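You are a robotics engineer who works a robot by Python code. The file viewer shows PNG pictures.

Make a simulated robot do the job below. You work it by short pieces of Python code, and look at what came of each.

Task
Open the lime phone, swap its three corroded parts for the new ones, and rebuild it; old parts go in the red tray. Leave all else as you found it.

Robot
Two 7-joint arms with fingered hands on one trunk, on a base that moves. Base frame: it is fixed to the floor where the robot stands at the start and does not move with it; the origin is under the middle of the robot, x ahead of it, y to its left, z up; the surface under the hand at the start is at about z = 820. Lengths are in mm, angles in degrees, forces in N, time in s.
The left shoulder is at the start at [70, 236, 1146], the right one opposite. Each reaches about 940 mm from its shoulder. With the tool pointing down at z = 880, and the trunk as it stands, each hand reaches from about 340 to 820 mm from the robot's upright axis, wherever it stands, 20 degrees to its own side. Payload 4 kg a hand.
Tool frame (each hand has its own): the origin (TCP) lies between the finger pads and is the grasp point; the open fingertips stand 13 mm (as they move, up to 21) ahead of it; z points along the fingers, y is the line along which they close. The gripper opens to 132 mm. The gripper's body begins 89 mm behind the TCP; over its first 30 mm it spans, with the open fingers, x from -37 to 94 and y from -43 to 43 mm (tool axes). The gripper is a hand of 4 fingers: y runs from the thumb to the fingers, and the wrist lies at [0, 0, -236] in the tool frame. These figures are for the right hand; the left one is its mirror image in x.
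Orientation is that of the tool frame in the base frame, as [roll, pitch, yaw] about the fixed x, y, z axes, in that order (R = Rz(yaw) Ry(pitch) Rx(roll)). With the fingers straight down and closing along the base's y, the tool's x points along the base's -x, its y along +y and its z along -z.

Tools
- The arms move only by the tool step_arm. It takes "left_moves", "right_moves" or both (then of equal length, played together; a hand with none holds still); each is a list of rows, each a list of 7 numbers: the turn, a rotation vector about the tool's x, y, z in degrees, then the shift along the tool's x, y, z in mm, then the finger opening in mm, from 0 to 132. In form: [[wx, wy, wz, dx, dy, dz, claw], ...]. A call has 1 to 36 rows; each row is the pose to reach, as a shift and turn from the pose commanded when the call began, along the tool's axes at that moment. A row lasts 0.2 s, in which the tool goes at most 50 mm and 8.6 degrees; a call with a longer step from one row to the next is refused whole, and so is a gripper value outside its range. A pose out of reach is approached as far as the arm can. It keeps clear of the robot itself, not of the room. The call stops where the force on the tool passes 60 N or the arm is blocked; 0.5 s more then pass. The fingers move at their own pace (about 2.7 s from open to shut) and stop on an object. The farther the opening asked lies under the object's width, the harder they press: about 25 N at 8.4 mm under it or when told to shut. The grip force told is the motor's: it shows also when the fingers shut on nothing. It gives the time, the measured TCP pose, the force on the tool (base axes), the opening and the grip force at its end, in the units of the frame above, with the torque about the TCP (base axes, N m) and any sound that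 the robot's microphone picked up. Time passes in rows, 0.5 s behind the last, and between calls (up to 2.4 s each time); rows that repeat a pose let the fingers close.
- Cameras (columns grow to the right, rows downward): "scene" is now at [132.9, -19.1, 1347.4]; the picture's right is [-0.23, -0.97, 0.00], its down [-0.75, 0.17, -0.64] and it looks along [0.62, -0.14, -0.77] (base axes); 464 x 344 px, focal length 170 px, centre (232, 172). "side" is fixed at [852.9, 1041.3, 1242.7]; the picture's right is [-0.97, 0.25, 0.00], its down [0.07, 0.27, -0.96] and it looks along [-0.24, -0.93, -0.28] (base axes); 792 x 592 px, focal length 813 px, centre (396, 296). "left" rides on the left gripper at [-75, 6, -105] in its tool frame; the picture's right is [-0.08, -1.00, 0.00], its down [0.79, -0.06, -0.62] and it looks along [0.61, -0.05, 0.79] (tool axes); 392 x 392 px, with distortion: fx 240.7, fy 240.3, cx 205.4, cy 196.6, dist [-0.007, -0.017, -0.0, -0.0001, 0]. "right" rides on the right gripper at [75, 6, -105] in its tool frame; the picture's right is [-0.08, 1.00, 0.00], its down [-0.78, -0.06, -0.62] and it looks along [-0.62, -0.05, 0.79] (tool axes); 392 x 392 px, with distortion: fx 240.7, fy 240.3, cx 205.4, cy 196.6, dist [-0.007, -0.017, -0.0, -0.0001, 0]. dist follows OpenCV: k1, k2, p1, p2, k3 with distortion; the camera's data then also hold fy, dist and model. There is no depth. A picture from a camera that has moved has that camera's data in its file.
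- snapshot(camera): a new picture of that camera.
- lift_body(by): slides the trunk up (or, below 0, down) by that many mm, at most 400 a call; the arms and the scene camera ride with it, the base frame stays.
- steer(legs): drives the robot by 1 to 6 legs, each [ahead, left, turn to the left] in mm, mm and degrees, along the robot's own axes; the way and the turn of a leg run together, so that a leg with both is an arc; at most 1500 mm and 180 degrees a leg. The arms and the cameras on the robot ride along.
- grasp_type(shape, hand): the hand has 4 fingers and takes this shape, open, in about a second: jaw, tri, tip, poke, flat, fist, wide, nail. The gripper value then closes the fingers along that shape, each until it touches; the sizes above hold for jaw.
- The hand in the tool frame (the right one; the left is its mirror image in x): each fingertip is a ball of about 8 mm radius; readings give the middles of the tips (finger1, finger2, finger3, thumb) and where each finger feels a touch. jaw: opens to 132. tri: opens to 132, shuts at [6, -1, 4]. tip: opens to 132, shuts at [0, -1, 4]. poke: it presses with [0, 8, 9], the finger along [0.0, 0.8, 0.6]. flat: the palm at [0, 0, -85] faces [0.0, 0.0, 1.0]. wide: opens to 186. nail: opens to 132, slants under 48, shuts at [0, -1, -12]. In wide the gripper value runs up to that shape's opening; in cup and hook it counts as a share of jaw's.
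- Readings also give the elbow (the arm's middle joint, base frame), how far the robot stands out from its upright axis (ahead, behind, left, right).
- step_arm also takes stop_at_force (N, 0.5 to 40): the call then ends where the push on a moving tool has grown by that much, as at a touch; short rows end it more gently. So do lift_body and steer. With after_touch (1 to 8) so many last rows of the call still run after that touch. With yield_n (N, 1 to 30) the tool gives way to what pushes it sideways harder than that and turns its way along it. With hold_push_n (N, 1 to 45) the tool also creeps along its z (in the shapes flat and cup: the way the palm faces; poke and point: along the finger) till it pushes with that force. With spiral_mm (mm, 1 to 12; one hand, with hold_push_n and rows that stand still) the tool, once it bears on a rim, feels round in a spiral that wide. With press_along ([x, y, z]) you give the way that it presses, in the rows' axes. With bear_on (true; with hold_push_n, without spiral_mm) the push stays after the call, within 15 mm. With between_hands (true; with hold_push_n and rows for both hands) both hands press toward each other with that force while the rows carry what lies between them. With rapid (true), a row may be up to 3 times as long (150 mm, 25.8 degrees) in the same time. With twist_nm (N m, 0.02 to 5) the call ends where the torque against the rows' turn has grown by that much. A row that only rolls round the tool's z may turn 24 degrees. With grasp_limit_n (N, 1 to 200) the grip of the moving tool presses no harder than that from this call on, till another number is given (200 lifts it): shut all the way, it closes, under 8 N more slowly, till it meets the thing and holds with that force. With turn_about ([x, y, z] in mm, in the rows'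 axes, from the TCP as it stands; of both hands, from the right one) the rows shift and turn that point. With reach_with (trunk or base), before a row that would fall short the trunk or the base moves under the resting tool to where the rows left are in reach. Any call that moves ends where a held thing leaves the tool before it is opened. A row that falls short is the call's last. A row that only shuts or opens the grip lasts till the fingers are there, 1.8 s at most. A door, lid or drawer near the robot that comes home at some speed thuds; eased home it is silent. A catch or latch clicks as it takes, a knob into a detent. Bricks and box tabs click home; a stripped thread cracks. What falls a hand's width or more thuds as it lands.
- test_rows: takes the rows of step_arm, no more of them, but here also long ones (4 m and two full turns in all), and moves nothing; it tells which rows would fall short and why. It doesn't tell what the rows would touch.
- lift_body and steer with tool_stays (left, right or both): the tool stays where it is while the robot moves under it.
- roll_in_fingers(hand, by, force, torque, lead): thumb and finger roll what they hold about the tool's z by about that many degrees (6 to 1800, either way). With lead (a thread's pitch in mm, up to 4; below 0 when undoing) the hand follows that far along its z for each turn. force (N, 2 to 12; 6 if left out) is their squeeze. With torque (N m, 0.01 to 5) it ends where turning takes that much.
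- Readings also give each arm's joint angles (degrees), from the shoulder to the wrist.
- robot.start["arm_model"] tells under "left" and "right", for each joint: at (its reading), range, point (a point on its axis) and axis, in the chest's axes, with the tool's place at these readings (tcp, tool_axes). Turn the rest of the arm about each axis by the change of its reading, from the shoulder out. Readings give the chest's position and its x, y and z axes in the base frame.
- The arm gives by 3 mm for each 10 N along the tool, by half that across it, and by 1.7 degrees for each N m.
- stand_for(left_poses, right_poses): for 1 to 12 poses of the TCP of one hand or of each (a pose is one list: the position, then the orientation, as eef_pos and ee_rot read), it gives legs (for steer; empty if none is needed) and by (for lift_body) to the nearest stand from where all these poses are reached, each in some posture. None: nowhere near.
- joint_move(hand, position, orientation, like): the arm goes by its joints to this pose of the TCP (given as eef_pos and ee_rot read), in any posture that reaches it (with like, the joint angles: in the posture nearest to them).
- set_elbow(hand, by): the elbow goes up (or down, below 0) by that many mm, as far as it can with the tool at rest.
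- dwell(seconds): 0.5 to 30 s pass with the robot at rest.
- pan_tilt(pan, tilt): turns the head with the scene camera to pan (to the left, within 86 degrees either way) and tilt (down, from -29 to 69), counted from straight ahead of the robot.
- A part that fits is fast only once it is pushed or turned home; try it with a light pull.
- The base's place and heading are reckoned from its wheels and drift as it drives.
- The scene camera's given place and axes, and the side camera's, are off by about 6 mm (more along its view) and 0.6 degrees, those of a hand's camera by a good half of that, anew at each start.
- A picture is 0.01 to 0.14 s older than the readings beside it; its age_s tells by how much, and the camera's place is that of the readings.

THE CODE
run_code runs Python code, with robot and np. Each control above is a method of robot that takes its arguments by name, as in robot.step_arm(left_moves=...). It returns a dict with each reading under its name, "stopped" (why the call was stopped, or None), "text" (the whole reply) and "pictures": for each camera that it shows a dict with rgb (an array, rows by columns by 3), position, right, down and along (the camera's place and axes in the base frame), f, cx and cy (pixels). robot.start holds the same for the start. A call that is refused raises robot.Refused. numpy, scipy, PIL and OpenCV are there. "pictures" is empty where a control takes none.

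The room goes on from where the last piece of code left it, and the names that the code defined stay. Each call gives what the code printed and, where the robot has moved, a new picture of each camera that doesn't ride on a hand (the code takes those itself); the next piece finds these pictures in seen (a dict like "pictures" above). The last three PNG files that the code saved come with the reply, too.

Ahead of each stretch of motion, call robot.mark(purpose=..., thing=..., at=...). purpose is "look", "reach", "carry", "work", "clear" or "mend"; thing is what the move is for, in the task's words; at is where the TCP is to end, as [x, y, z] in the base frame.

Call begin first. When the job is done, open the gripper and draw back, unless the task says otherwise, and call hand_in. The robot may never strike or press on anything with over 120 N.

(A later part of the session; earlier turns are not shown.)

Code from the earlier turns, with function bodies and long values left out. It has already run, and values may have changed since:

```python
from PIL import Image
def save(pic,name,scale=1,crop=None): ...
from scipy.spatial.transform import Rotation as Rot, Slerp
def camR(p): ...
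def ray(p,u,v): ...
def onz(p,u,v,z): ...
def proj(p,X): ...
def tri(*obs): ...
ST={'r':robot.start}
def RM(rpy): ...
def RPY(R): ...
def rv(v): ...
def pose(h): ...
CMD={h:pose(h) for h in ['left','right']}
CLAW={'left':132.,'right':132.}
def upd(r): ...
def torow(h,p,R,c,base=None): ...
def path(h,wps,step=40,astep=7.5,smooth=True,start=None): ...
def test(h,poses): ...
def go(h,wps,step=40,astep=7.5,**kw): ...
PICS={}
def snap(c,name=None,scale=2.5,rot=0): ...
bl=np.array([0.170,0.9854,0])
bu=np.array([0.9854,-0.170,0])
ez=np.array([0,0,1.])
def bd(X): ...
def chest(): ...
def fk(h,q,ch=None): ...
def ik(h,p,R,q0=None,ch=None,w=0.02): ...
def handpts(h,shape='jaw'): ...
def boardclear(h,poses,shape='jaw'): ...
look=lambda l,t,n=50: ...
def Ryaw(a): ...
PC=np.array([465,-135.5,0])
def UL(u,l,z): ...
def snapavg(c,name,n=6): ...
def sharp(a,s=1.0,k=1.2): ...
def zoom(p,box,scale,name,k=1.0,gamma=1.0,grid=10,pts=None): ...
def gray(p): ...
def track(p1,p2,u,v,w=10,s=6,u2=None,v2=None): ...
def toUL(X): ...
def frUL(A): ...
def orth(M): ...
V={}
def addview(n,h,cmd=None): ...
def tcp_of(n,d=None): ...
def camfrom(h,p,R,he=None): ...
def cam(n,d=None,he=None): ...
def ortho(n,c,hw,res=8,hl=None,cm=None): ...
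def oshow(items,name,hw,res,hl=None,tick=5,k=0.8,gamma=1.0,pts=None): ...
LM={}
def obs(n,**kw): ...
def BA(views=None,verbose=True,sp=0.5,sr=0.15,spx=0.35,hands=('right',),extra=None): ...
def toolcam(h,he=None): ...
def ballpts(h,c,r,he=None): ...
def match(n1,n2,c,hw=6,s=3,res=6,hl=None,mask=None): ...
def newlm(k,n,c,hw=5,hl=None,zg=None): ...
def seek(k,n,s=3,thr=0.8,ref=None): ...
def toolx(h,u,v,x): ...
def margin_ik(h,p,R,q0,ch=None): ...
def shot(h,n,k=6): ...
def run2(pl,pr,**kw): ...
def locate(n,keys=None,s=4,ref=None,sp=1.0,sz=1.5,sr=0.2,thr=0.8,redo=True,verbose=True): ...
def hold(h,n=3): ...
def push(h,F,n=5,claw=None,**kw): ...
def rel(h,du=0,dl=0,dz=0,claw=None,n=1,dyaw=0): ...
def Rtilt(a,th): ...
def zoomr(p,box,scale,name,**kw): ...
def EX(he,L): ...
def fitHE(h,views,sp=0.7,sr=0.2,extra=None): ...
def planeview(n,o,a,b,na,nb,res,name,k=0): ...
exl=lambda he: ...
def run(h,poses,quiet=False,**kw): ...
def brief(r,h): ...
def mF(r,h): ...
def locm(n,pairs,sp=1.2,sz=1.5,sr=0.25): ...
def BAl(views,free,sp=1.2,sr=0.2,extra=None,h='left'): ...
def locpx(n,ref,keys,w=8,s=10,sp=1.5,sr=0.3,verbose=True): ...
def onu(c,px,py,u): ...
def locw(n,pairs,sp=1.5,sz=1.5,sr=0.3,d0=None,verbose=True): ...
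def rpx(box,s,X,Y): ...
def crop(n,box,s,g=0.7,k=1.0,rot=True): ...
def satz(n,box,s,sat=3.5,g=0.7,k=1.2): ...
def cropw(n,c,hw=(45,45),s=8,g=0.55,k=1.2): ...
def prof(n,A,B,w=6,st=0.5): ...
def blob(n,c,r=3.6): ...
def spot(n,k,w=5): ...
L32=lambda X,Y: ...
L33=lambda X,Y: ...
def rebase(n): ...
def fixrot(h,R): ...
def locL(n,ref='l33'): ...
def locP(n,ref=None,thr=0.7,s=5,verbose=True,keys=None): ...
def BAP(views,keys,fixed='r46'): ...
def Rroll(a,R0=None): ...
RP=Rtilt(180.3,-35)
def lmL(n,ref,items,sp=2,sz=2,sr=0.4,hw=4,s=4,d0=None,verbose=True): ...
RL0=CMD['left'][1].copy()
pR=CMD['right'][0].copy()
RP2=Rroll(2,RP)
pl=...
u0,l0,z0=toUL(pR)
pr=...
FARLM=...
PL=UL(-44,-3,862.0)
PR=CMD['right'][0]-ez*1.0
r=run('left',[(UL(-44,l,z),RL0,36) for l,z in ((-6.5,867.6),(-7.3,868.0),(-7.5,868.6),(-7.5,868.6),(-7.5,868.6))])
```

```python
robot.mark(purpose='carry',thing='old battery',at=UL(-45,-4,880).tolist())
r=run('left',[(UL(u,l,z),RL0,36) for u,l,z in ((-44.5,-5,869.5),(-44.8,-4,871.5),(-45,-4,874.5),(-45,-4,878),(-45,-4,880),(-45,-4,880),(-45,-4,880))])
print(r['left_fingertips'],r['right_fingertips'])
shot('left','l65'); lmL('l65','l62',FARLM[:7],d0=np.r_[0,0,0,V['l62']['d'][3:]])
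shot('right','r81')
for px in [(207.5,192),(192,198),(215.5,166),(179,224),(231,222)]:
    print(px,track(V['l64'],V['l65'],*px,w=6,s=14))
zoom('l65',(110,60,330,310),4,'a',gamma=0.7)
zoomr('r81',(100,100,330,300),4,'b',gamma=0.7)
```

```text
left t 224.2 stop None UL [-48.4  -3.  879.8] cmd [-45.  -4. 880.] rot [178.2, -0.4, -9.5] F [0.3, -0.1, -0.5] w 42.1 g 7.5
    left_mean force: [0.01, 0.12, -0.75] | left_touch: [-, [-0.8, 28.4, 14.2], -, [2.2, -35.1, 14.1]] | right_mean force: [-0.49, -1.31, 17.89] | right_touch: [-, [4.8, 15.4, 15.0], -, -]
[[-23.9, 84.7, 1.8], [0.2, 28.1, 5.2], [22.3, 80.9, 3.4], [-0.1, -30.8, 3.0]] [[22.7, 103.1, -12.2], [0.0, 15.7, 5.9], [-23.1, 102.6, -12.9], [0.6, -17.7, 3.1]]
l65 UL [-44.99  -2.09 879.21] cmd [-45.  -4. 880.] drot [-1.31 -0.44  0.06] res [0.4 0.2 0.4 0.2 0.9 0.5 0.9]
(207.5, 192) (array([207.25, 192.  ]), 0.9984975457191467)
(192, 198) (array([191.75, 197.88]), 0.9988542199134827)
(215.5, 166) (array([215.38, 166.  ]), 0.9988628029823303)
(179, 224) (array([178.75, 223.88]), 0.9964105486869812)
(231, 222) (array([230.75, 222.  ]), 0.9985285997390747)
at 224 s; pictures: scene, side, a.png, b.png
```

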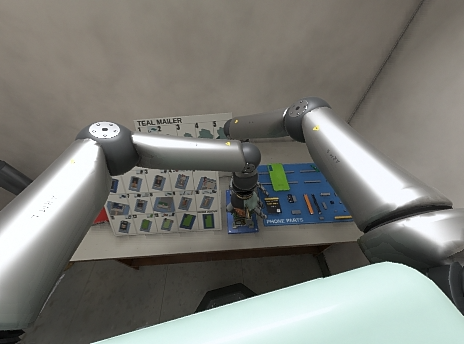

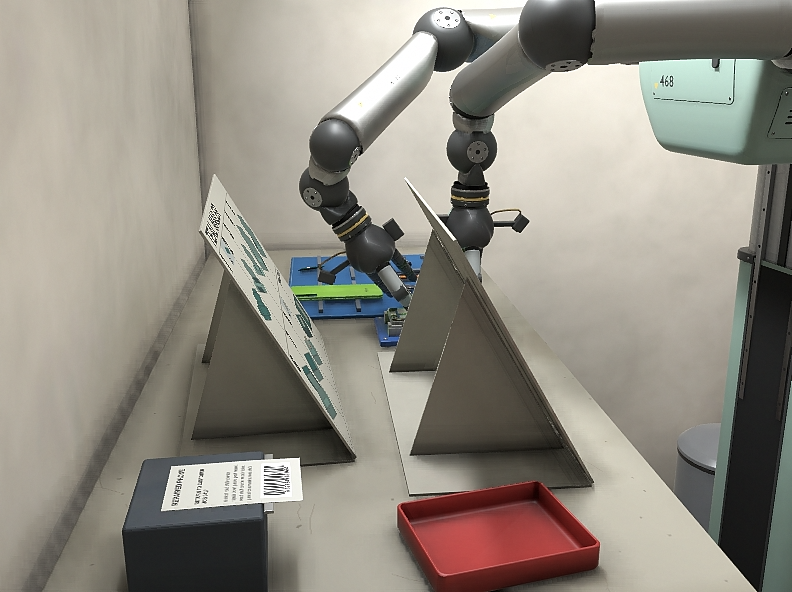

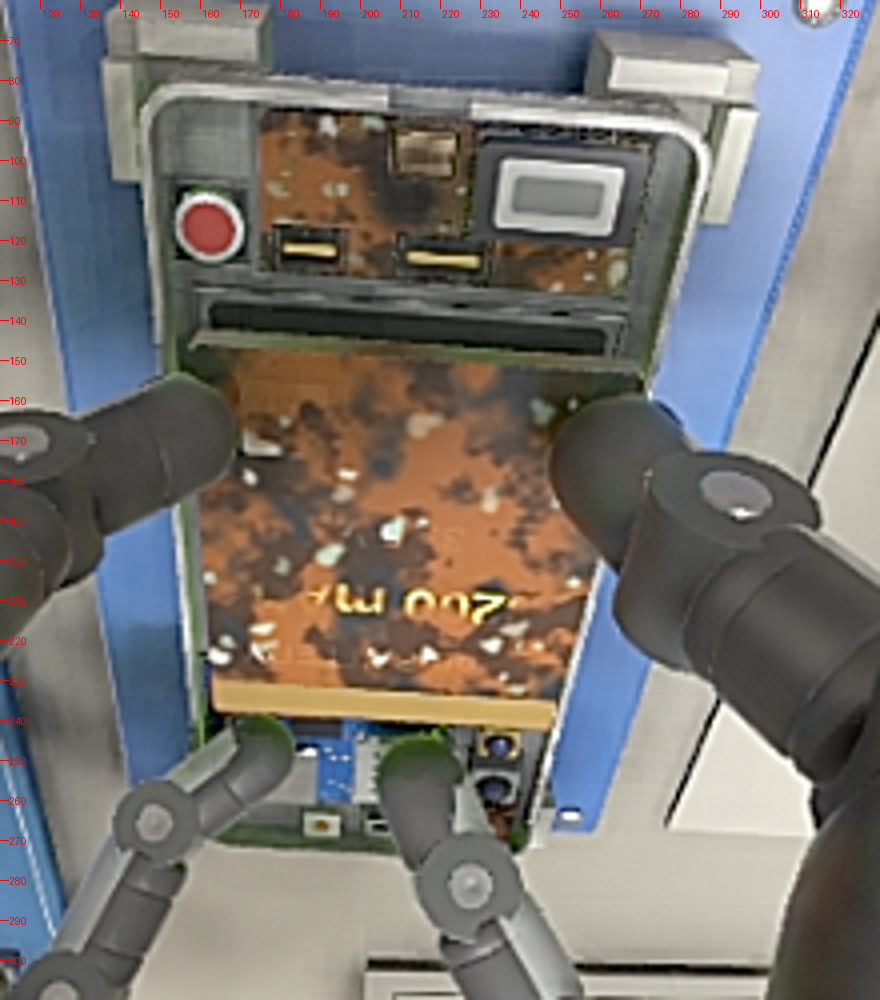

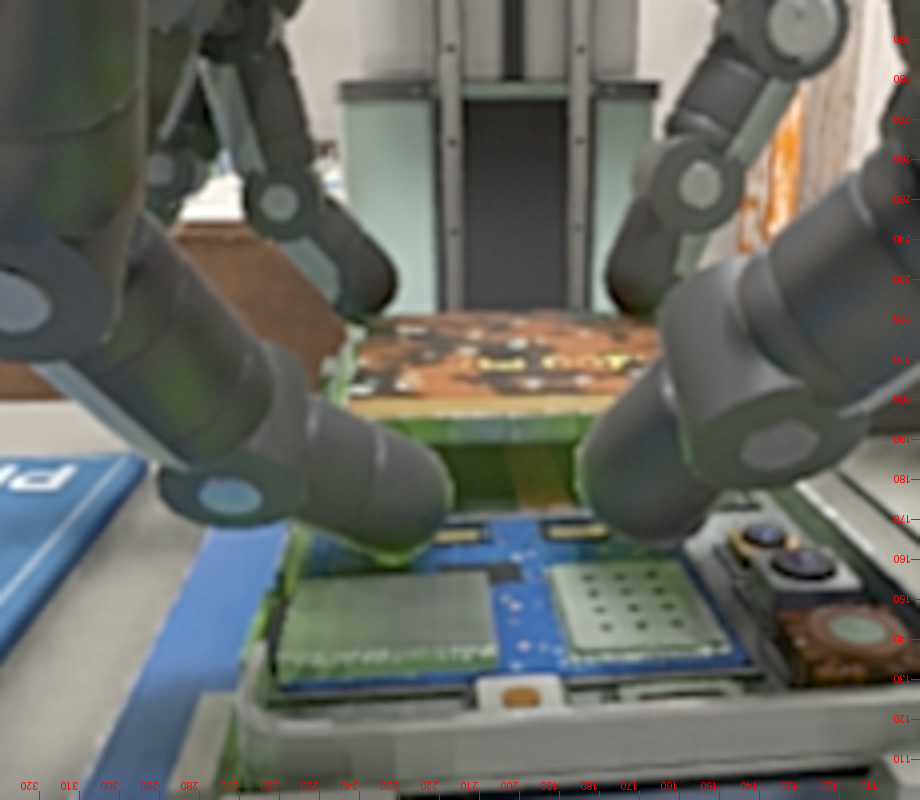

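```python
sd=seen['side']; sc=seen['scene']
zoom(sd,(380,440,640,592),4,'a',grid=20)
print([k for k in PICS][:20])
for nm,px in {'A':(397,503),'B':(541,481),'C':(601,544),'D':(440,590)}.items():
    for z in (850,):
        X=onz(sd,*px,z); print(nm,X,toUL(X))
for nm,px in {'base far-left':(405,495),'base near-left':(594,486),'base far-right':(377,352),'tri far':(411,455),'tri near':(565,447),'teal L':(355,459)}.items():
    X=onz(sd,*px,825); print(nm,X,toUL(X))
print(PC,bu,bl)
```

```text
['g1', 'g2', 'g3', 'r0', 'r1', 'l1', 'r2', 'r3', 'l2', 'r4', 'r5', 'r6', 'r7', 'r8', 'r9', 'r10', 'r11', 'r12', 'r13', 'r14']
A [682.87 398.3  850.  ] [123.94 563.05 850.  ]
B [537.65 394.5  850.  ] [-18.51 534.62 850.  ]
C [533.45 505.69 850.  ] [-41.55 643.46 850.  ]
D [683.47 530.13 850.  ] [102.12 693.05 850.  ]
base far-left [660.45 344.7  825.  ] [110.96 506.42 825.  ]
base near-left [469.69 376.47 825.  ] [-82.41 505.3  825.  ]
base far-right [591.72 -62.75 825.  ] [112.5   93.23 825.  ]
tri far [631.54 264.2  825.  ] [ 96.16 422.17 825.  ]
tri near [459.52 289.63 825.  ] [-77.67 417.99 825.  ]
teal L [692.9  257.66 825.  ] [157.74 426.17 825.  ]
[ 465.  -135.5    0. ] [ 0.99 -0.17  0.  ] [0.17 0.99 0.  ]
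at 224 s; pictures: a.png
```

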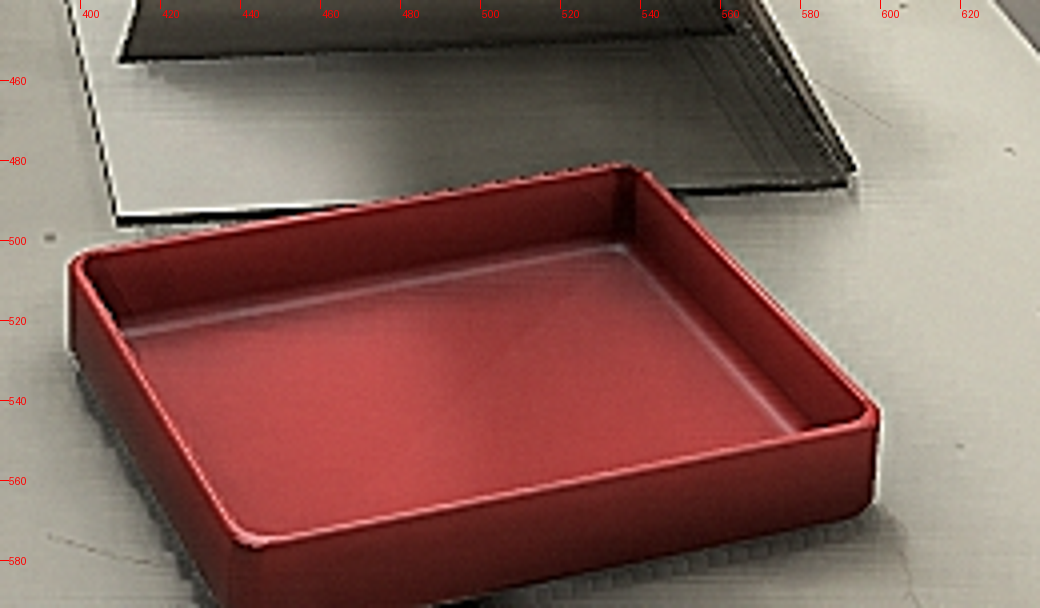

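```python
Cb=onz(sd,598.5,567,823.5); print('C bottom',Cb)
for z in (840,843,846,850): print(z,proj(sd,[Cb[0],Cb[1],z]))
Ab=onz(sd,397,527,823.5); print('A bottom',Ab)
for z in (840,843,846,850): print(z,proj(sd,[Ab[0],Ab[1],z]))
for nm,px in {'A':(396,504),'B':(538,480),'C':(602,544),'D':(441,578)}.items():
    print(nm,onz(sd,*px,844))
for z in (824,826,828): print('floor B',z,onz(sd,535,502,z),onz(sd,408,524,z))
RT=rv([0,0,90+9.7])@RL0
print('tool x',RT[:,0],'tool y',RT[:,1])
RT2=rv([0,0,-90+9.7])@RL0
for R in (RT,RT2):
    Rm=Slerp([0,1],Rot.from_matrix([RL0,R]))(0.5).as_matrix()
    print(test('left',[(UL(-60,-4,1030),RL0,36),(UL(-60,300,1030),Rm,36),(UL(-40,580,1030),R,36),(np.array([610,470,900.]),R,36),(np.array([610,470,845.]),R,36)]))
```

```text
C bottom [530.8  500.21 823.5 ]
840 [[599.86 550.26]]
843 [[600.11 547.19]]
846 [[600.36 544.11]]
850 [[600.69 539.99]]
A bottom [682.29 396.14 823.5 ]
840 [[397.01 511.34]]
843 [[397.01 508.47]]
846 [[397.01 505.59]]
850 [[397.01 501.74]]
A [681.63 389.96 844.  ]
B [534.86 382.05 844.  ]
C [527.74 497.72 844.  ]
D [675.45 507.93 844.  ]
floor B 824 [539.87 388.43 824.  ] [671.23 394.62 824.  ]
floor B 826 [541.37 391.55 826.  ] [672.1 397.7 826. ]
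floor B 828 [542.86 394.67 828.  ] [672.96 400.79 828.  ]
tool x [-0.    1.    0.01] tool y [1.   0.   0.03]
every row is in reach
left fingertips at the last pose, as now bent (base frame): [[692.0, 448.0, 846.0], [636.0, 471.0, 841.0], [689.0, 494.0, 845.0], [577.0, 471.0, 842.0]]
every row is in reach
left fingertips at the last pose, as now bent (base frame): [[524.0, 493.0, 846.0], [580.0, 471.0, 841.0], [527.0, 447.0, 845.0], [639.0, 471.0, 842.0]]
at 224 s; pictures: scene, side
```

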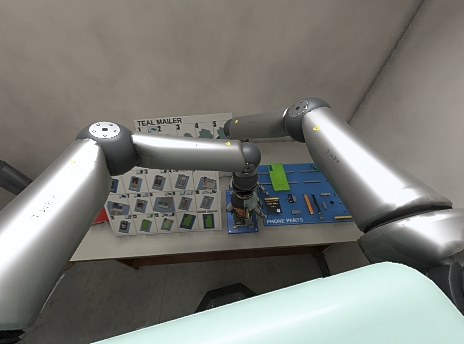

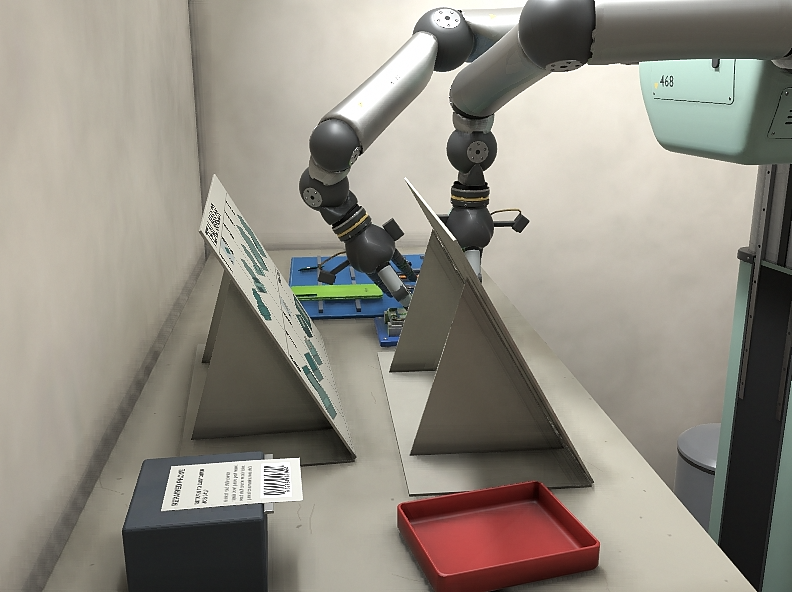

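```python
def chaikin(h,wps,it=2,start=None,cut=0.25,maxcut=60):
    p0,R0=start if start else CMD[h]
    pts=[(p0,R0,CLAW[h])]+[(np.array(a,float),b,c) for a,b,c in wps]
    def mix(a,b,t): return (a[0]+(b[0]-a[0])*t,Slerp([0,1],Rot.from_matrix([a[1],b[1]]))(t).as_matrix(),a[2]+(b[2]-a[2])*t)
    for k in range(it):
        out=[pts[0]]
        for i in range(1,len(pts)-1):
            a,b,c=pts[i-1],pts[i],pts[i+1]
            t1=min(cut,maxcut/max(np.linalg.norm(b[0]-a[0]),1e-6)); t2=min(cut,maxcut/max(np.linalg.norm(c[0]-b[0]),1e-6))
            out+=[mix(b,a,t1),mix(b,c,t2)]
        pts=out+[pts[-1]]
    return pts[1:]
def flow(h,wps,step=40,astep=7.5,ramp=3,start=None,**kw):
    w=chaikin(h,wps,start=start,**kw); fine=path(h,w,step/20,astep/20,smooth=False,start=start); T=len(fine)/20
    n=int(np.ceil(T+ramp)); wt=np.minimum(1,np.minimum(np.arange(1,n+1),np.arange(n,0,-1))/(ramp+1)); s=np.cumsum(wt)/wt.sum()
    return [fine[min(len(fine)-1,max(0,int(round(x*len(fine)))-1))] for x in s]
def RS(a,b,t): return Slerp([0,1],Rot.from_matrix([a,b]))(t).as_matrix()
RT2=rv([0,0,-90+9.7+3])@RL0
PT=np.array([592,476,872.])
pl=flow('left',[(UL(-55,-4,920),RL0,36),(UL(-75,5,1040),RL0,36),(UL(-75,500,1045),RS(RL0,RT2,0.85),36),(UL(-20,625,1010),RT2,36),(PT+ez*50,RT2,36),(PT,RT2,36)],step=42)
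print(len(pl)); 
pR=CMD['right'][0]; pr=[(pR+ez*z,RP2,16) for z in (2,5,9,14,18,20)]
robot.mark(purpose='carry',thing='old battery',at=[592,476,845])
print(test('left',pl[:36]))
r=run2(pl[:36],pr)
if len(pl)>36 and not r['stopped']: r=run('left',pl[36:])
shot('left','l66'); shot('right','r82')
zoom('l66',(0,0,392,392),2,'a',gamma=0.7,grid=40)
zoomr('r82',(100,100,330,300),4,'b',gamma=0.7)
```

```text
25
every row is in reach
left fingertips at the last pose, as now bent (base frame): [[505.0, 495.0, 873.0], [562.0, 475.0, 868.0], [511.0, 449.0, 872.0], [621.0, 478.0, 869.0]]
left t 230.3 stop None UL [ 18.9 624.8 872.9] cmd [ 21.2 624.2 872. ] rot [178.6, -0.2, -86.9] F [0.6, 0.0, -0.6] w 41.6 g 7.5
    left_touch: [-, [-1.9, 28.2, 13.4], -, [-0.3, -33.7, 14.2]]
right t 230.3 stop None UL [ 39.   -9.6 878.7] cmd [ 38.   -8.5 878.8] rot [-177.1, 34.9, -8.1] F [-0.3, -0.3, -0.1] w 17.1 g 0.1
    left_touch: [-, [-1.9, 28.2, 13.4], -, [-0.3, -33.7, 14.2]]
at 230 s; pictures: scene, side, a.png, b.png
```

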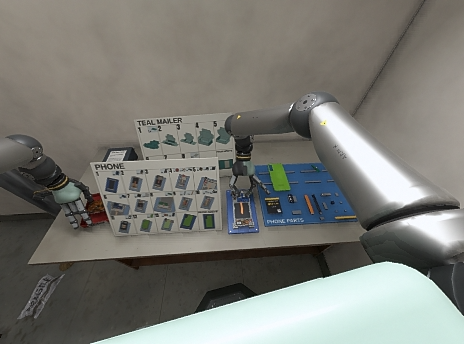

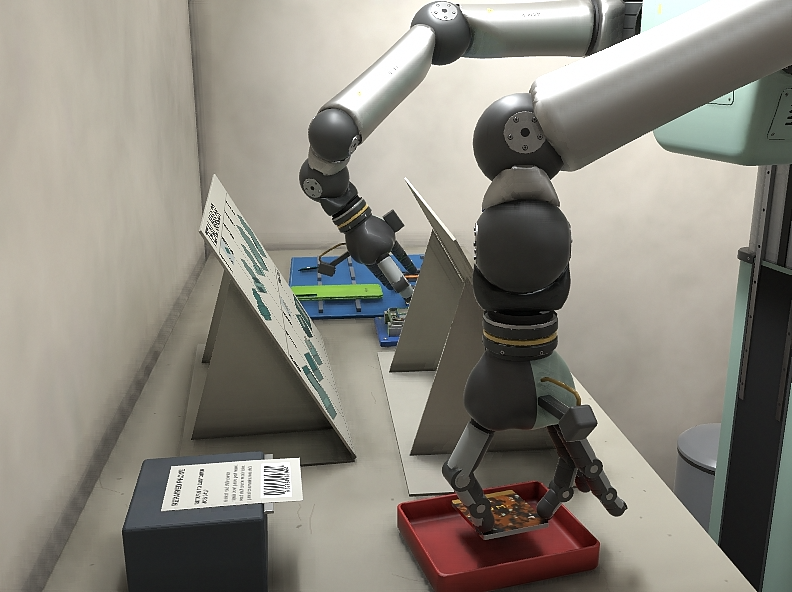

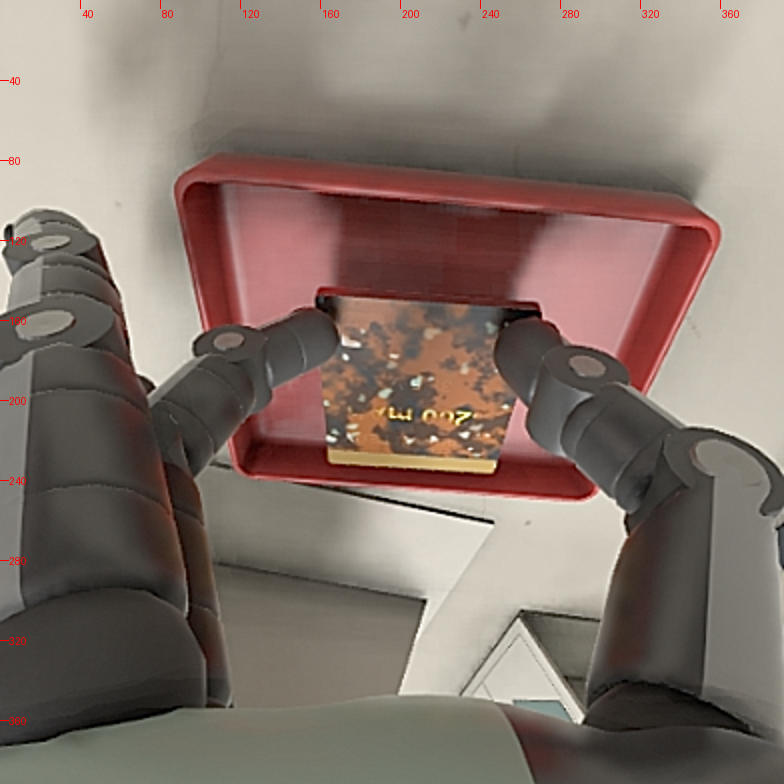

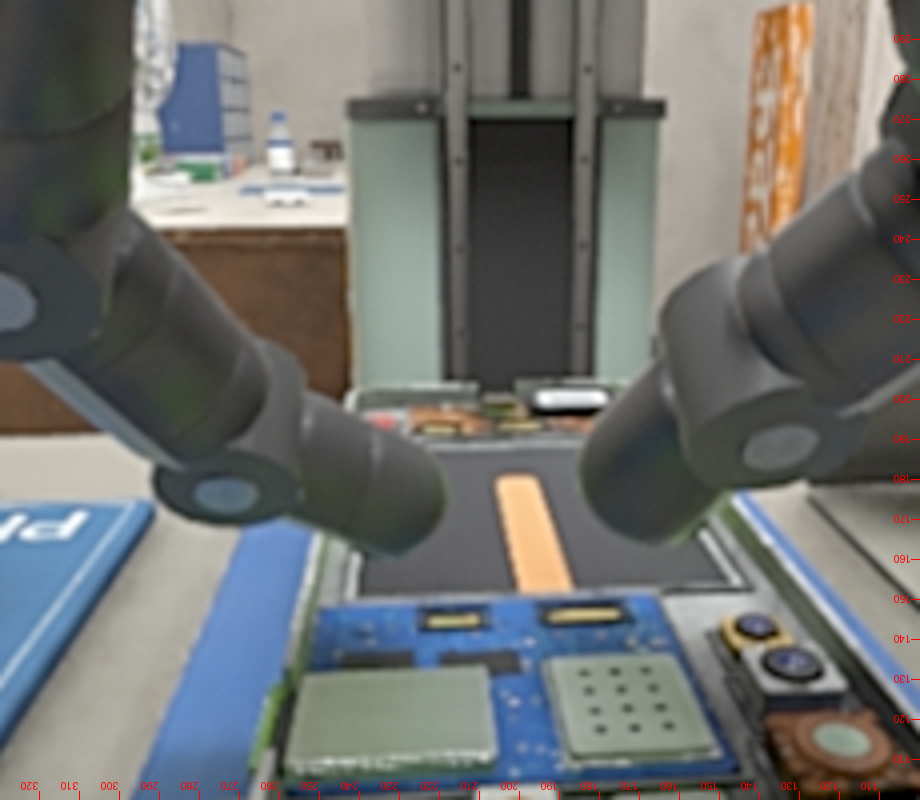

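```python
c=cam('l66')
for nm,a,b in [('C',(86.5,90),(602,544)),('D',(361.5,112),(441,578)),('A',(297,250),(396,504)),('B',(116,238.5),(538,480))]:
    X,e=tri((c,*a),(sd,*b)); print(nm,X,e,onz(c,*a,846.5))
for px in [(159,146),(270,154),(248,236),(164,231)]: print('batt',onz(c,*px,872-12.8))
```

```text
C [529.24 504.61 849.29] [2.43, 2.43] [525.4 504.2 846.5]
D [674.04 509.08 842.6 ] [2.28, 2.28] [669.34 511.8  846.5 ]
A [680.81 389.53 841.63] [1.86, 1.86] [675.89 397.86 846.5 ]
B [524.68 369.63 833.43] [4.19, 4.19] [528.15 389.8  846.5 ]
batt [564.93 483.96 859.2 ]
batt [624.32 487.23 859.2 ]
batt [627.64 422.08 859.2 ]
batt [568.52 418.41 859.2 ]
at 230 s; pictures: none, as the robot has not moved
```

```python
robot.mark(purpose='carry',thing='old battery',at=[590,476,843])
r=run('left',path('left',[(np.array([590,476,850.]),RT2,36)],step=9)+[(np.array([590,476,z]),RT2,36) for z in (847.5,845.5,844,843,843,843)])
print(r['left_fingertips'])
```

```text
left t 232.3 stop None UL [ 18.4 623.9 843.8] cmd [ 19.2 623.8 843. ] rot [178.6, -0.3, -86.9] F [-0.5, 0.4, -0.3] w 41.1 g 7.4
    left_mean force: [0.34, 0.07, -0.03] | left_touch: [-, [-2.2, 28.6, 13.5], -, [-1.9, -33.2, 13.7]] | right_mean force: [-0.43, 0.04, 0.46]
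[[-23.9, 84.7, 1.8], [0.2, 28.1, 5.2], [22.3, 80.9, 3.4], [0.2, -29.9, 3.0]]
at 232 s; pictures: scene, side
```

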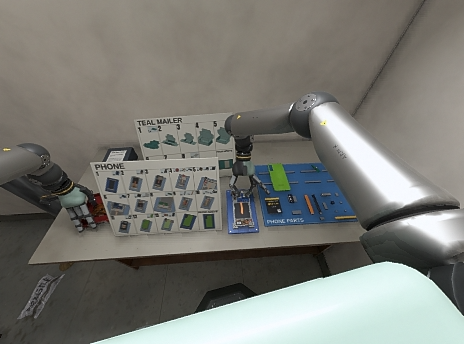

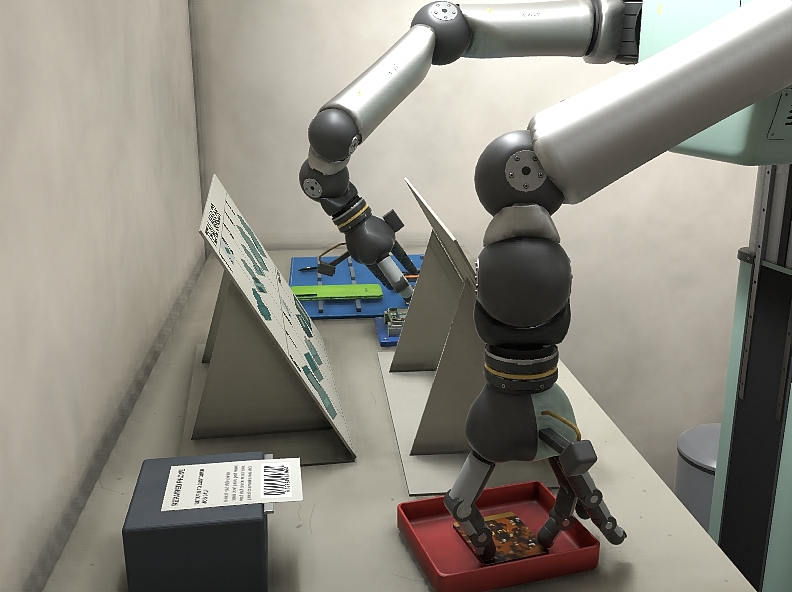

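```python
robot.mark(purpose='clear',thing='old battery',at=[590,476,900])
P0=np.array([590,476,843.])
r=run('left',[(P0,RT2,49)])
shot('left','l67')
robot.mark(purpose='reach',thing='speaker',at=UL(-72.8,14.9,867).tolist())
pl=flow('left',[(P0+ez*70,RT2,49),(UL(-20,625,1010),RT2,40),(UL(-75,500,1045),RS(RL0,RT2,0.85),25),(UL(-78,15,1040),RL0,12),(UL(-74,14.9,920),RL0,10.5),(UL(-72.8,14.9,876),RL0,10.5)],step=44)
pr0=path('right',[(UL(14,-3,876),RP2,16),(UL(9,-3,869),RP2,16)],step=6)
pr=[(CMD['right'][0].copy(),RP2,16)]*(len(pl)-len(pr0))+pr0
print(len(pl))
r=run2(pl,pr)
shot('left','l68'); shot('right','r83')
zoom('l68',(90,90,330,330),4,'a',gamma=0.7)
zoomr('r83',(100,100,330,300),4,'b',gamma=0.7)
```

```text
left t 233.3 stop None UL [ 18.5 624.2 843.4] cmd [ 19.2 623.8 843. ] rot [178.6, -0.3, -86.9] F [-0.4, 0.2, 0.1] w 49.2 g 0.1
    left_mean force: [0.01, -0.07, 0.08] | right_mean force: [0.08, -0.08, 0.1]
24
left t 239.2 stop None UL [-74.7  16.5 877.3] cmd [-72.8  14.9 876. ] rot [178.6, -0.3, -9.6] F [0.2, -0.4, 0.1] w 10.7 g 0.1
right t 239.2 stop None UL [ 11.3  -3.4 868.9] cmd [  9.  -3. 869.] rot [-177.2, 35.0, -8.1] F [0.5, -0.3, 0.1] w 17.1 g 0.1
at 239 s; pictures: scene, side, a.png, b.png
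```

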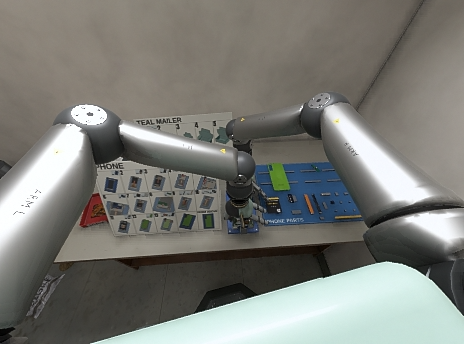

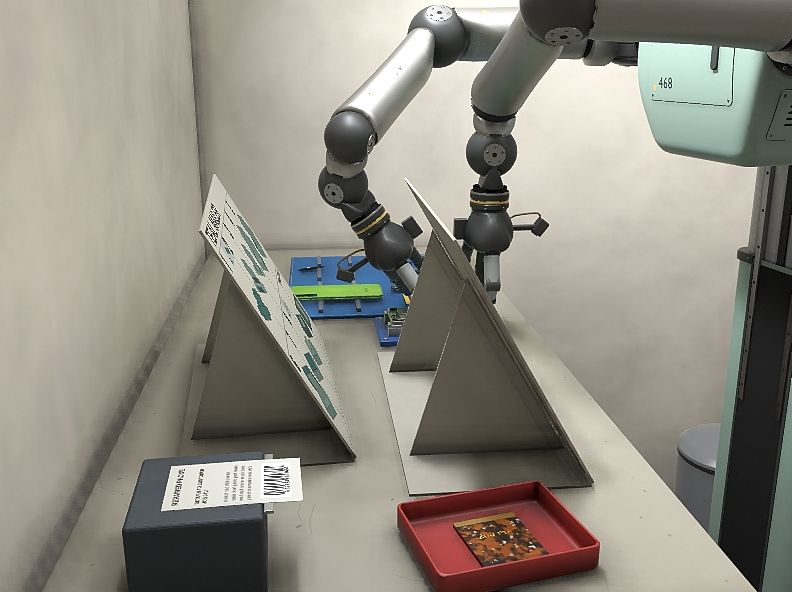

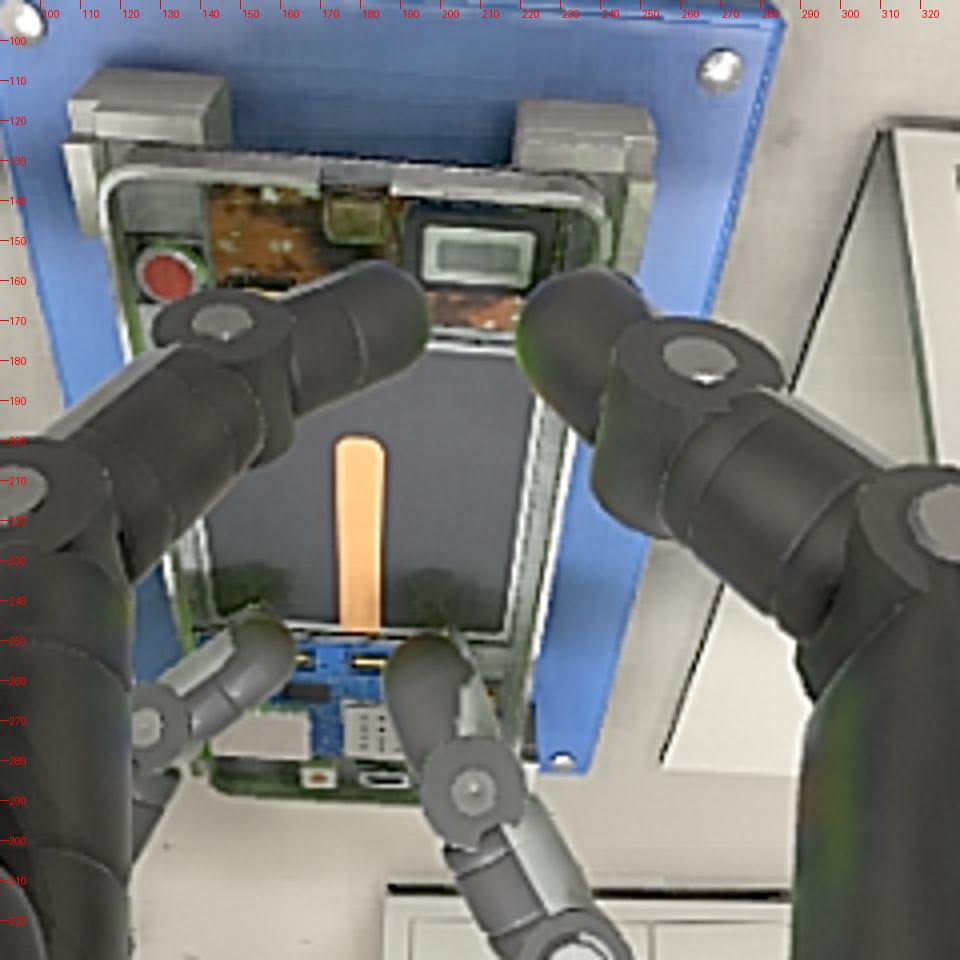

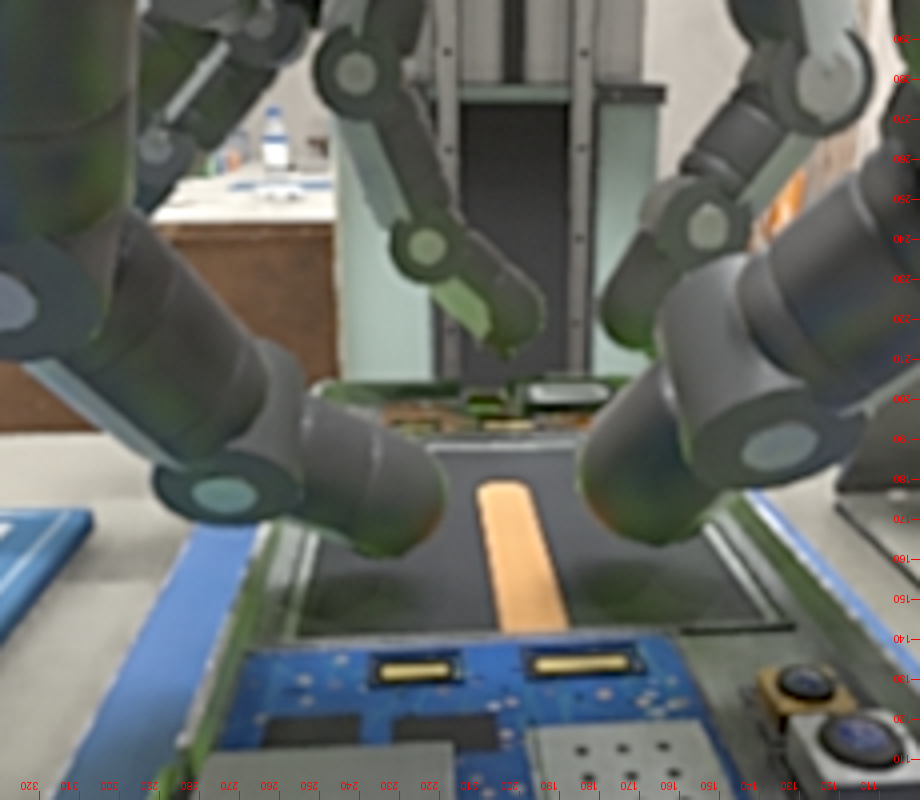

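```python
NL2=[(-64.3,-29.3,851.3),(-81,-34,853.6),(-81,34,853.6),(-76,-1,852.4),(-72,17,853.5),LM['sTL'],LM['sBL'],LM['sBR'],(-72,-12,849.8),(-86,-30,848.3),(-86,30,848.3)]
lmL('l68','l62',NL2,d0=np.r_[0,0,0,V['l62']['d'][3:]])
locP('r83',ref='r77',thr=0.6)
oshow([('l62',(-72,10,853.4)),('l68',(-72,10,853.4))],'a',16,14,hl=28,tick=2,gamma=0.6)
zoomr('r83',(160,190,230,240),14,'b',gamma=0.6)
c=cam('r83'); b=(100,100,330,300)
for X,Y in [(510,357),(652,355)]: print(onu(c,*rpx(b,4,X,Y),-72.8))
print(ST['r']['left_fingertips'])
```

```text
l68 UL [-71.87  15.75 876.5 ] cmd [-72.79  14.9  876.  ] drot [ 0.11 -0.07  0.19] res [1.  3.4 0.  0.4 0.4 0.9 3.7 2.4]
r83 UL [ 11.94  -2.48 868.79] cmd [  9.  -3. 869.] drot [ 0.12  0.29 -0.08] res {'sh1': 0.2, 'mb1': 1.5, 'mb3': 0.3, 'ear': 0.3, 'chip': 0.3, 'mb4': 0.1, 'silv': 0.4, 'fc': 4.1}
[-72.8    4.06 862.7 ]
[-72.8   34.45 862.53]
[[-23.3, 100.7, -10.5], [-0.5, 12.1, 4.8], [23.4, 102.1, -12.6], [-0.2, -15.5, 3.9]]
at 239 s; pictures: a.png, b.png
```

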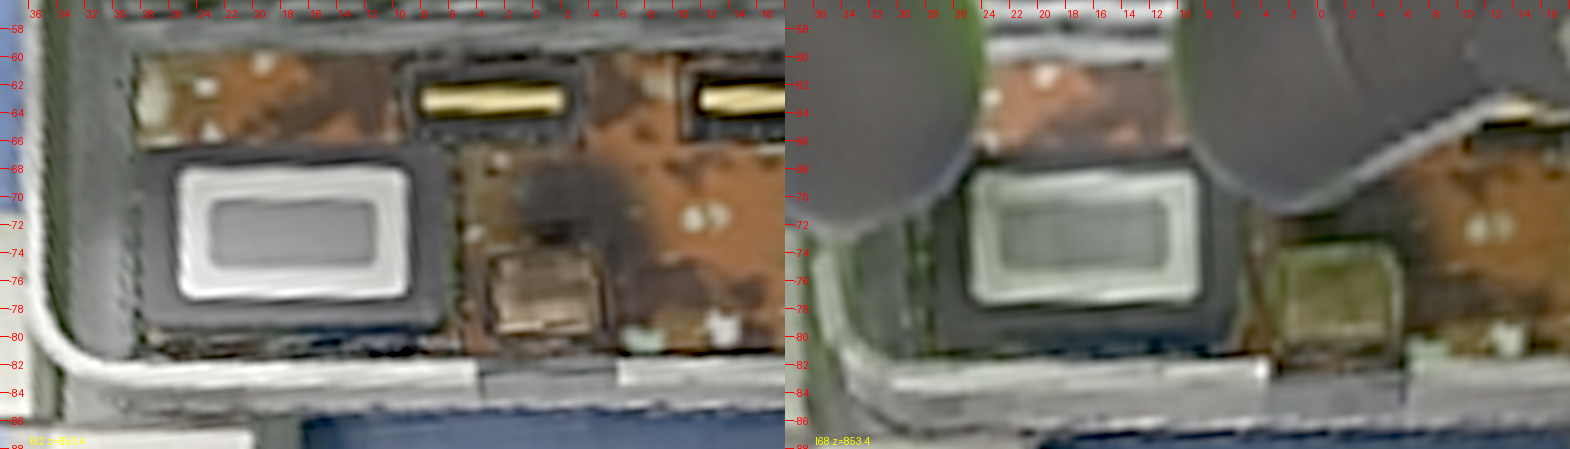

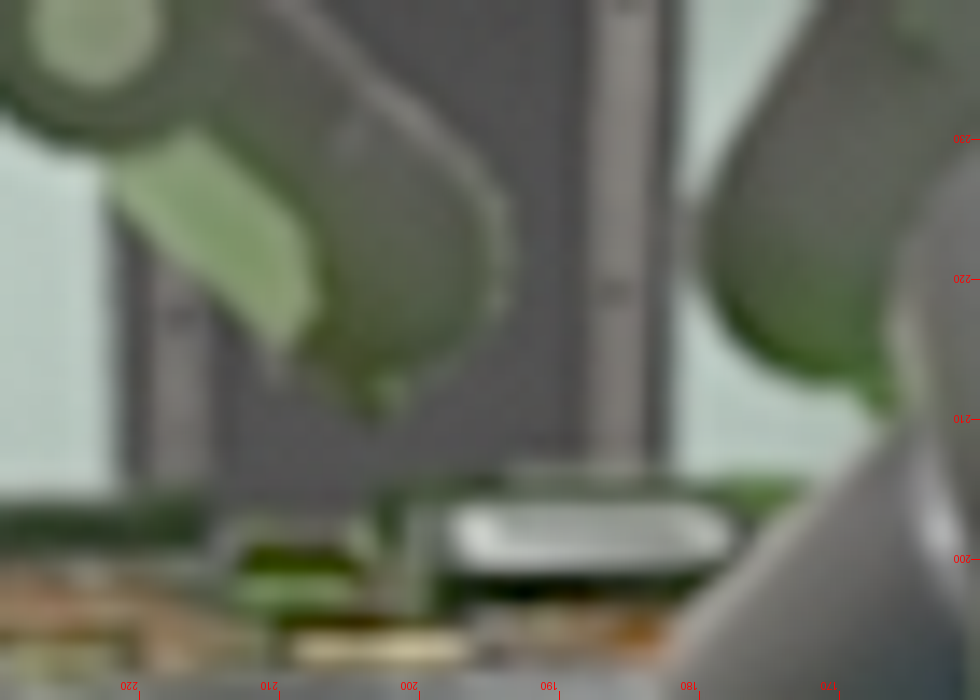

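```python
robot.mark(purpose='reach',thing='speaker',at=UL(-73.8,14.2,864).tolist())
PL=UL(-73.8,14.2,864.0); PR=UL(8,-3,859.3)
pl=path('left',[(UL(-73.8,14.2,869),RL0,10.5),(PL,RL0,10.5)],step=3)+[(PL,RL0,10.5)]*2
pr=path('right',[(UL(8,-3,864),RP2,16),(PR,RP2,16)],step=2.5)
r=run2(pl,pr)
shot('left','l69'); shot('right','r84')
if not r['stopped']:
    r=run('left',[(PL,RL0,0)]*4,grasp_limit_n=7.5)
print(r['left_fingertips'],r['right_fingertips'])
shot('left','l70'); shot('right','r85'); lmL('l70','l68',NL2)
zoom('l70',(130,110,290,230),6,'a',gamma=0.7)
Image.fromarray(np.concatenate([crop('r84',(160,195,230,235),14,g=0.6),crop('r85',(160,195,230,235),14,g=0.6)],0)).save('b.png')
```

```text
left t 240.9 stop None UL [-75.   14.1 866.5] cmd [-73.8  14.2 864. ] rot [178.5, -0.4, -9.5] F [0.5, 0.8, 5.8] w 10.8 g 0.0
    left_mean force: [0.51, -0.12, 6.68] | left_touch: [-, [-3.4, 11.1, 14.3], -, [-0.5, -14.9, 12.4]] | right_mean force: [0.3, -0.92, 7.9] | right_touch: [-, [5.0, 13.0, 14.8], -, -]
right t 240.9 stop None UL [  9.   -3.1 864.4] cmd [  8.   -3.  859.3] rot [-177.2, 34.9, -8.2] F [0.0, -0.9, 8.9] w 16.4 g 0.0
    left_mean force: [0.51, -0.12, 6.68] | left_touch: [-, [-3.4, 11.1, 14.3], -, [-0.5, -14.9, 12.4]] | right_mean force: [0.3, -0.92, 7.9] | right_touch: [-, [5.0, 13.0, 14.8], -, -]
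left t 242.6 stop None UL [-75.8  14.6 866.4] cmd [-73.8  14.2 864. ] rot [178.5, -0.3, -9.4] F [0.0, 0.0, 6.7] w 3.2 g 7.1
    left_mean force: [-0.5, 0.31, 7.4] | left_touch: [-, [-1.7, 8.7, 13.6], -, [-0.6, -12.8, 13.9]] | right_mean force: [0.2, -0.81, 9.84] | right_touch: [-, [5.0, 14.3, 13.7], -, [5.4, -20.3, 13.4]]
[[-23.6, 85.8, -0.3], [0.4, 10.1, 5.9], [23.0, 89.2, -2.2], [0.0, -12.0, 3.8]] [[22.7, 103.1, -12.2], [1.0, 15.6, 4.7], [-23.1, 102.6, -12.9], [0.6, -17.7, 3.1]]
l70 UL [-73.9   14.1  867.22] cmd [-73.79  14.2  864.  ] drot [ 0.59 -0.05  0.32] res [0.1 0.3 0.1 0.4 0.4 0.6 0.6]
at 243 s; pictures: scene, side, a.png, b.png
```

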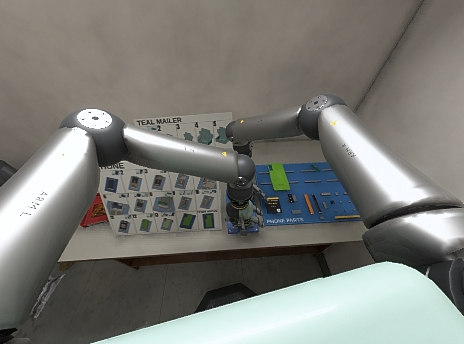

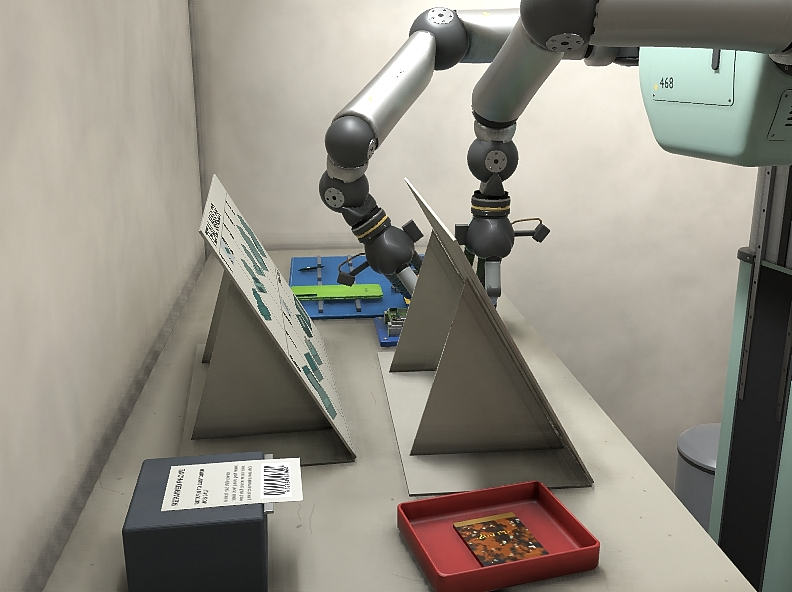

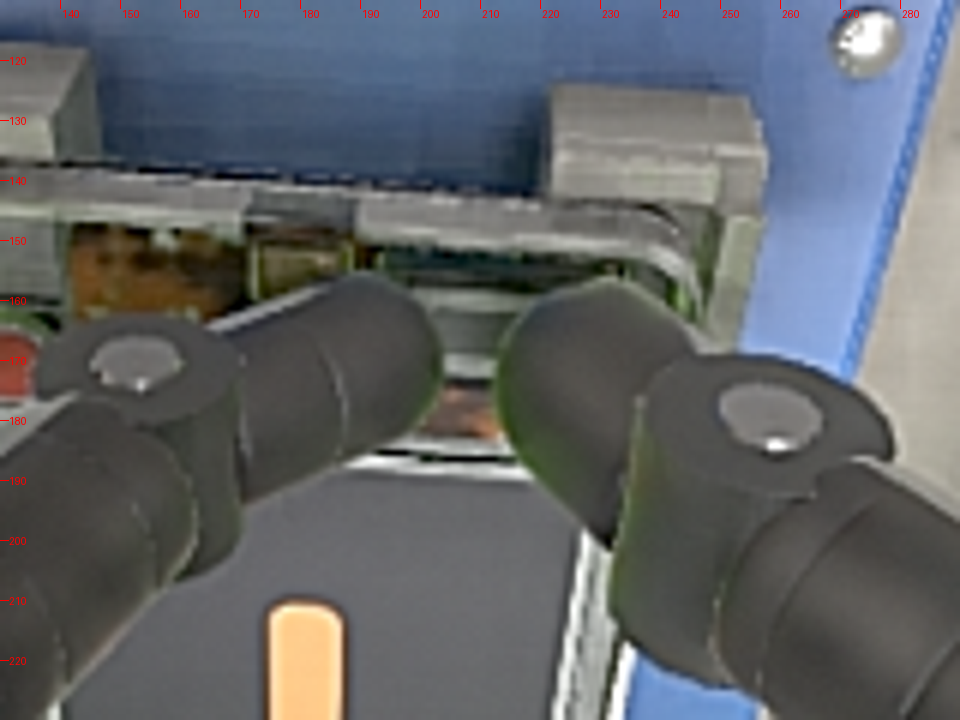

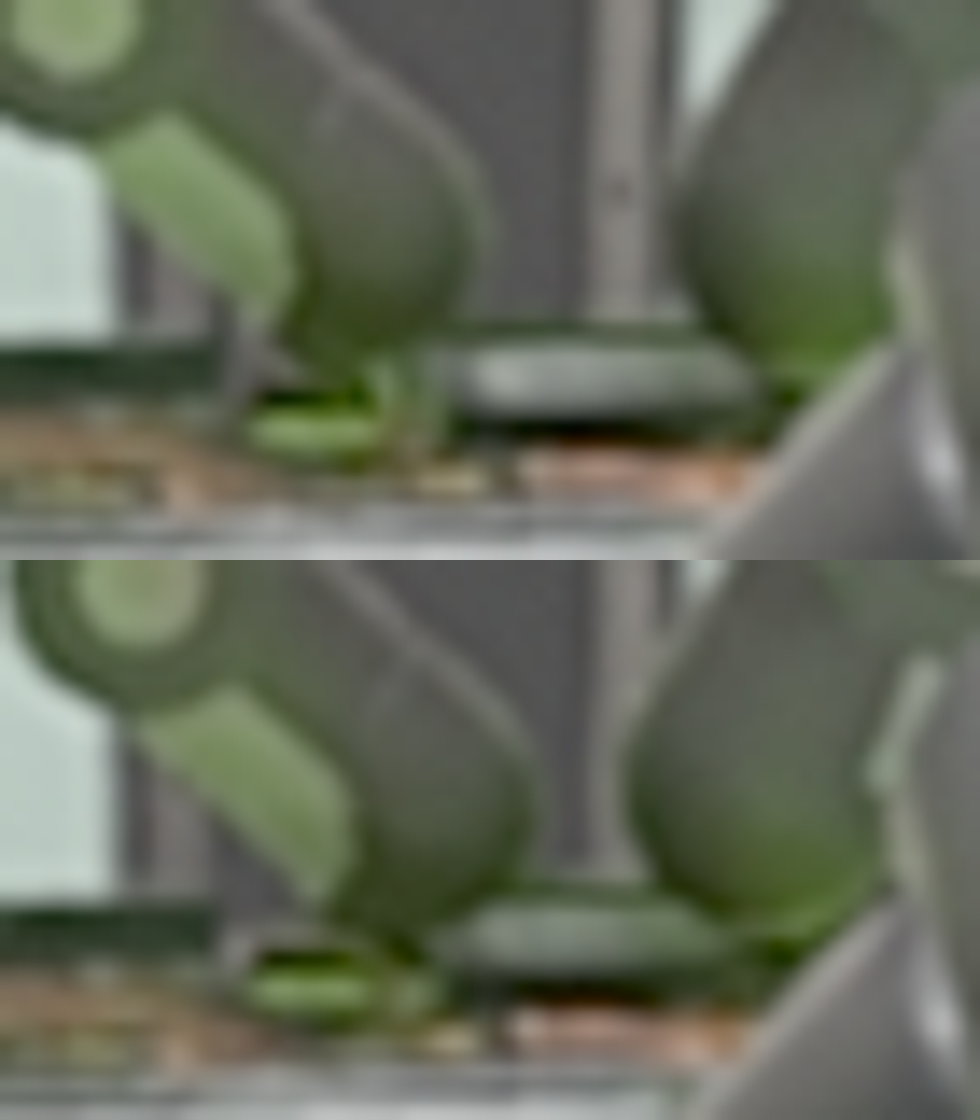

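```python
SPK={'grabL':np.array([-73.9,14.1,867.2]),'centre':np.array([-73.0,17.0]),'top':853.4}
robot.mark(purpose='work',thing='speaker',at=UL(-73.8,12.5,870).tolist())
r=run('left',[(UL(-73.8,l,z),RL0,0) for l,z in ((13.7,865),(13,866),(12.4,866.9),(12.2,867.7),(12.2,868.4),(12.2,869),(12.2,869),(12.2,869))])
print(r['left_fingertips'],r['right_fingertips'])
shot('left','l71'); shot('right','r86'); lmL('l71','l68',NL2)
zoom('l71',(130,110,290,230),6,'a',gamma=0.7)
Image.fromarray(np.concatenate([crop('r85',(160,195,230,235),14,g=0.6),crop('r86',(160,195,230,235),14,g=0.6)],0)).save('b.png')
```

```text
left t 245.2 stop None UL [-75.1  11.9 868.9] cmd [-73.8  12.2 869. ] rot [178.6, -0.3, -9.6] F [-0.9, 1.3, 0.6] w 2.7 g 7.3
    left_mean force: [-0.33, 0.94, -0.12] | left_touch: [-, [0.8, 8.5, 14.1], -, [1.5, -13.9, 15.0]] | right_mean force: [0.34, 0.41, 11.48] | right_touch: [-, [4.9, 14.9, 13.6], -, -] | heard: pop
[[-23.0, 77.6, 4.5], [0.5, 9.3, 5.6], [24.3, 79.0, 2.5], [0.0, -12.0, 3.8]] [[22.7, 103.1, -12.2], [0.6, 15.6, 5.5], [-23.1, 102.6, -12.9], [-0.2, -17.1, 2.9]]
l71 UL [-72.84  13.11 869.45] cmd [-73.79  12.2  869.  ] drot [-0.03  0.01  0.12] res [0.5 0.2 0.1 0.2 0.2 0.4 1.1 0.2]
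at 245 s; pictures: scene, side, a.png, b.png
```

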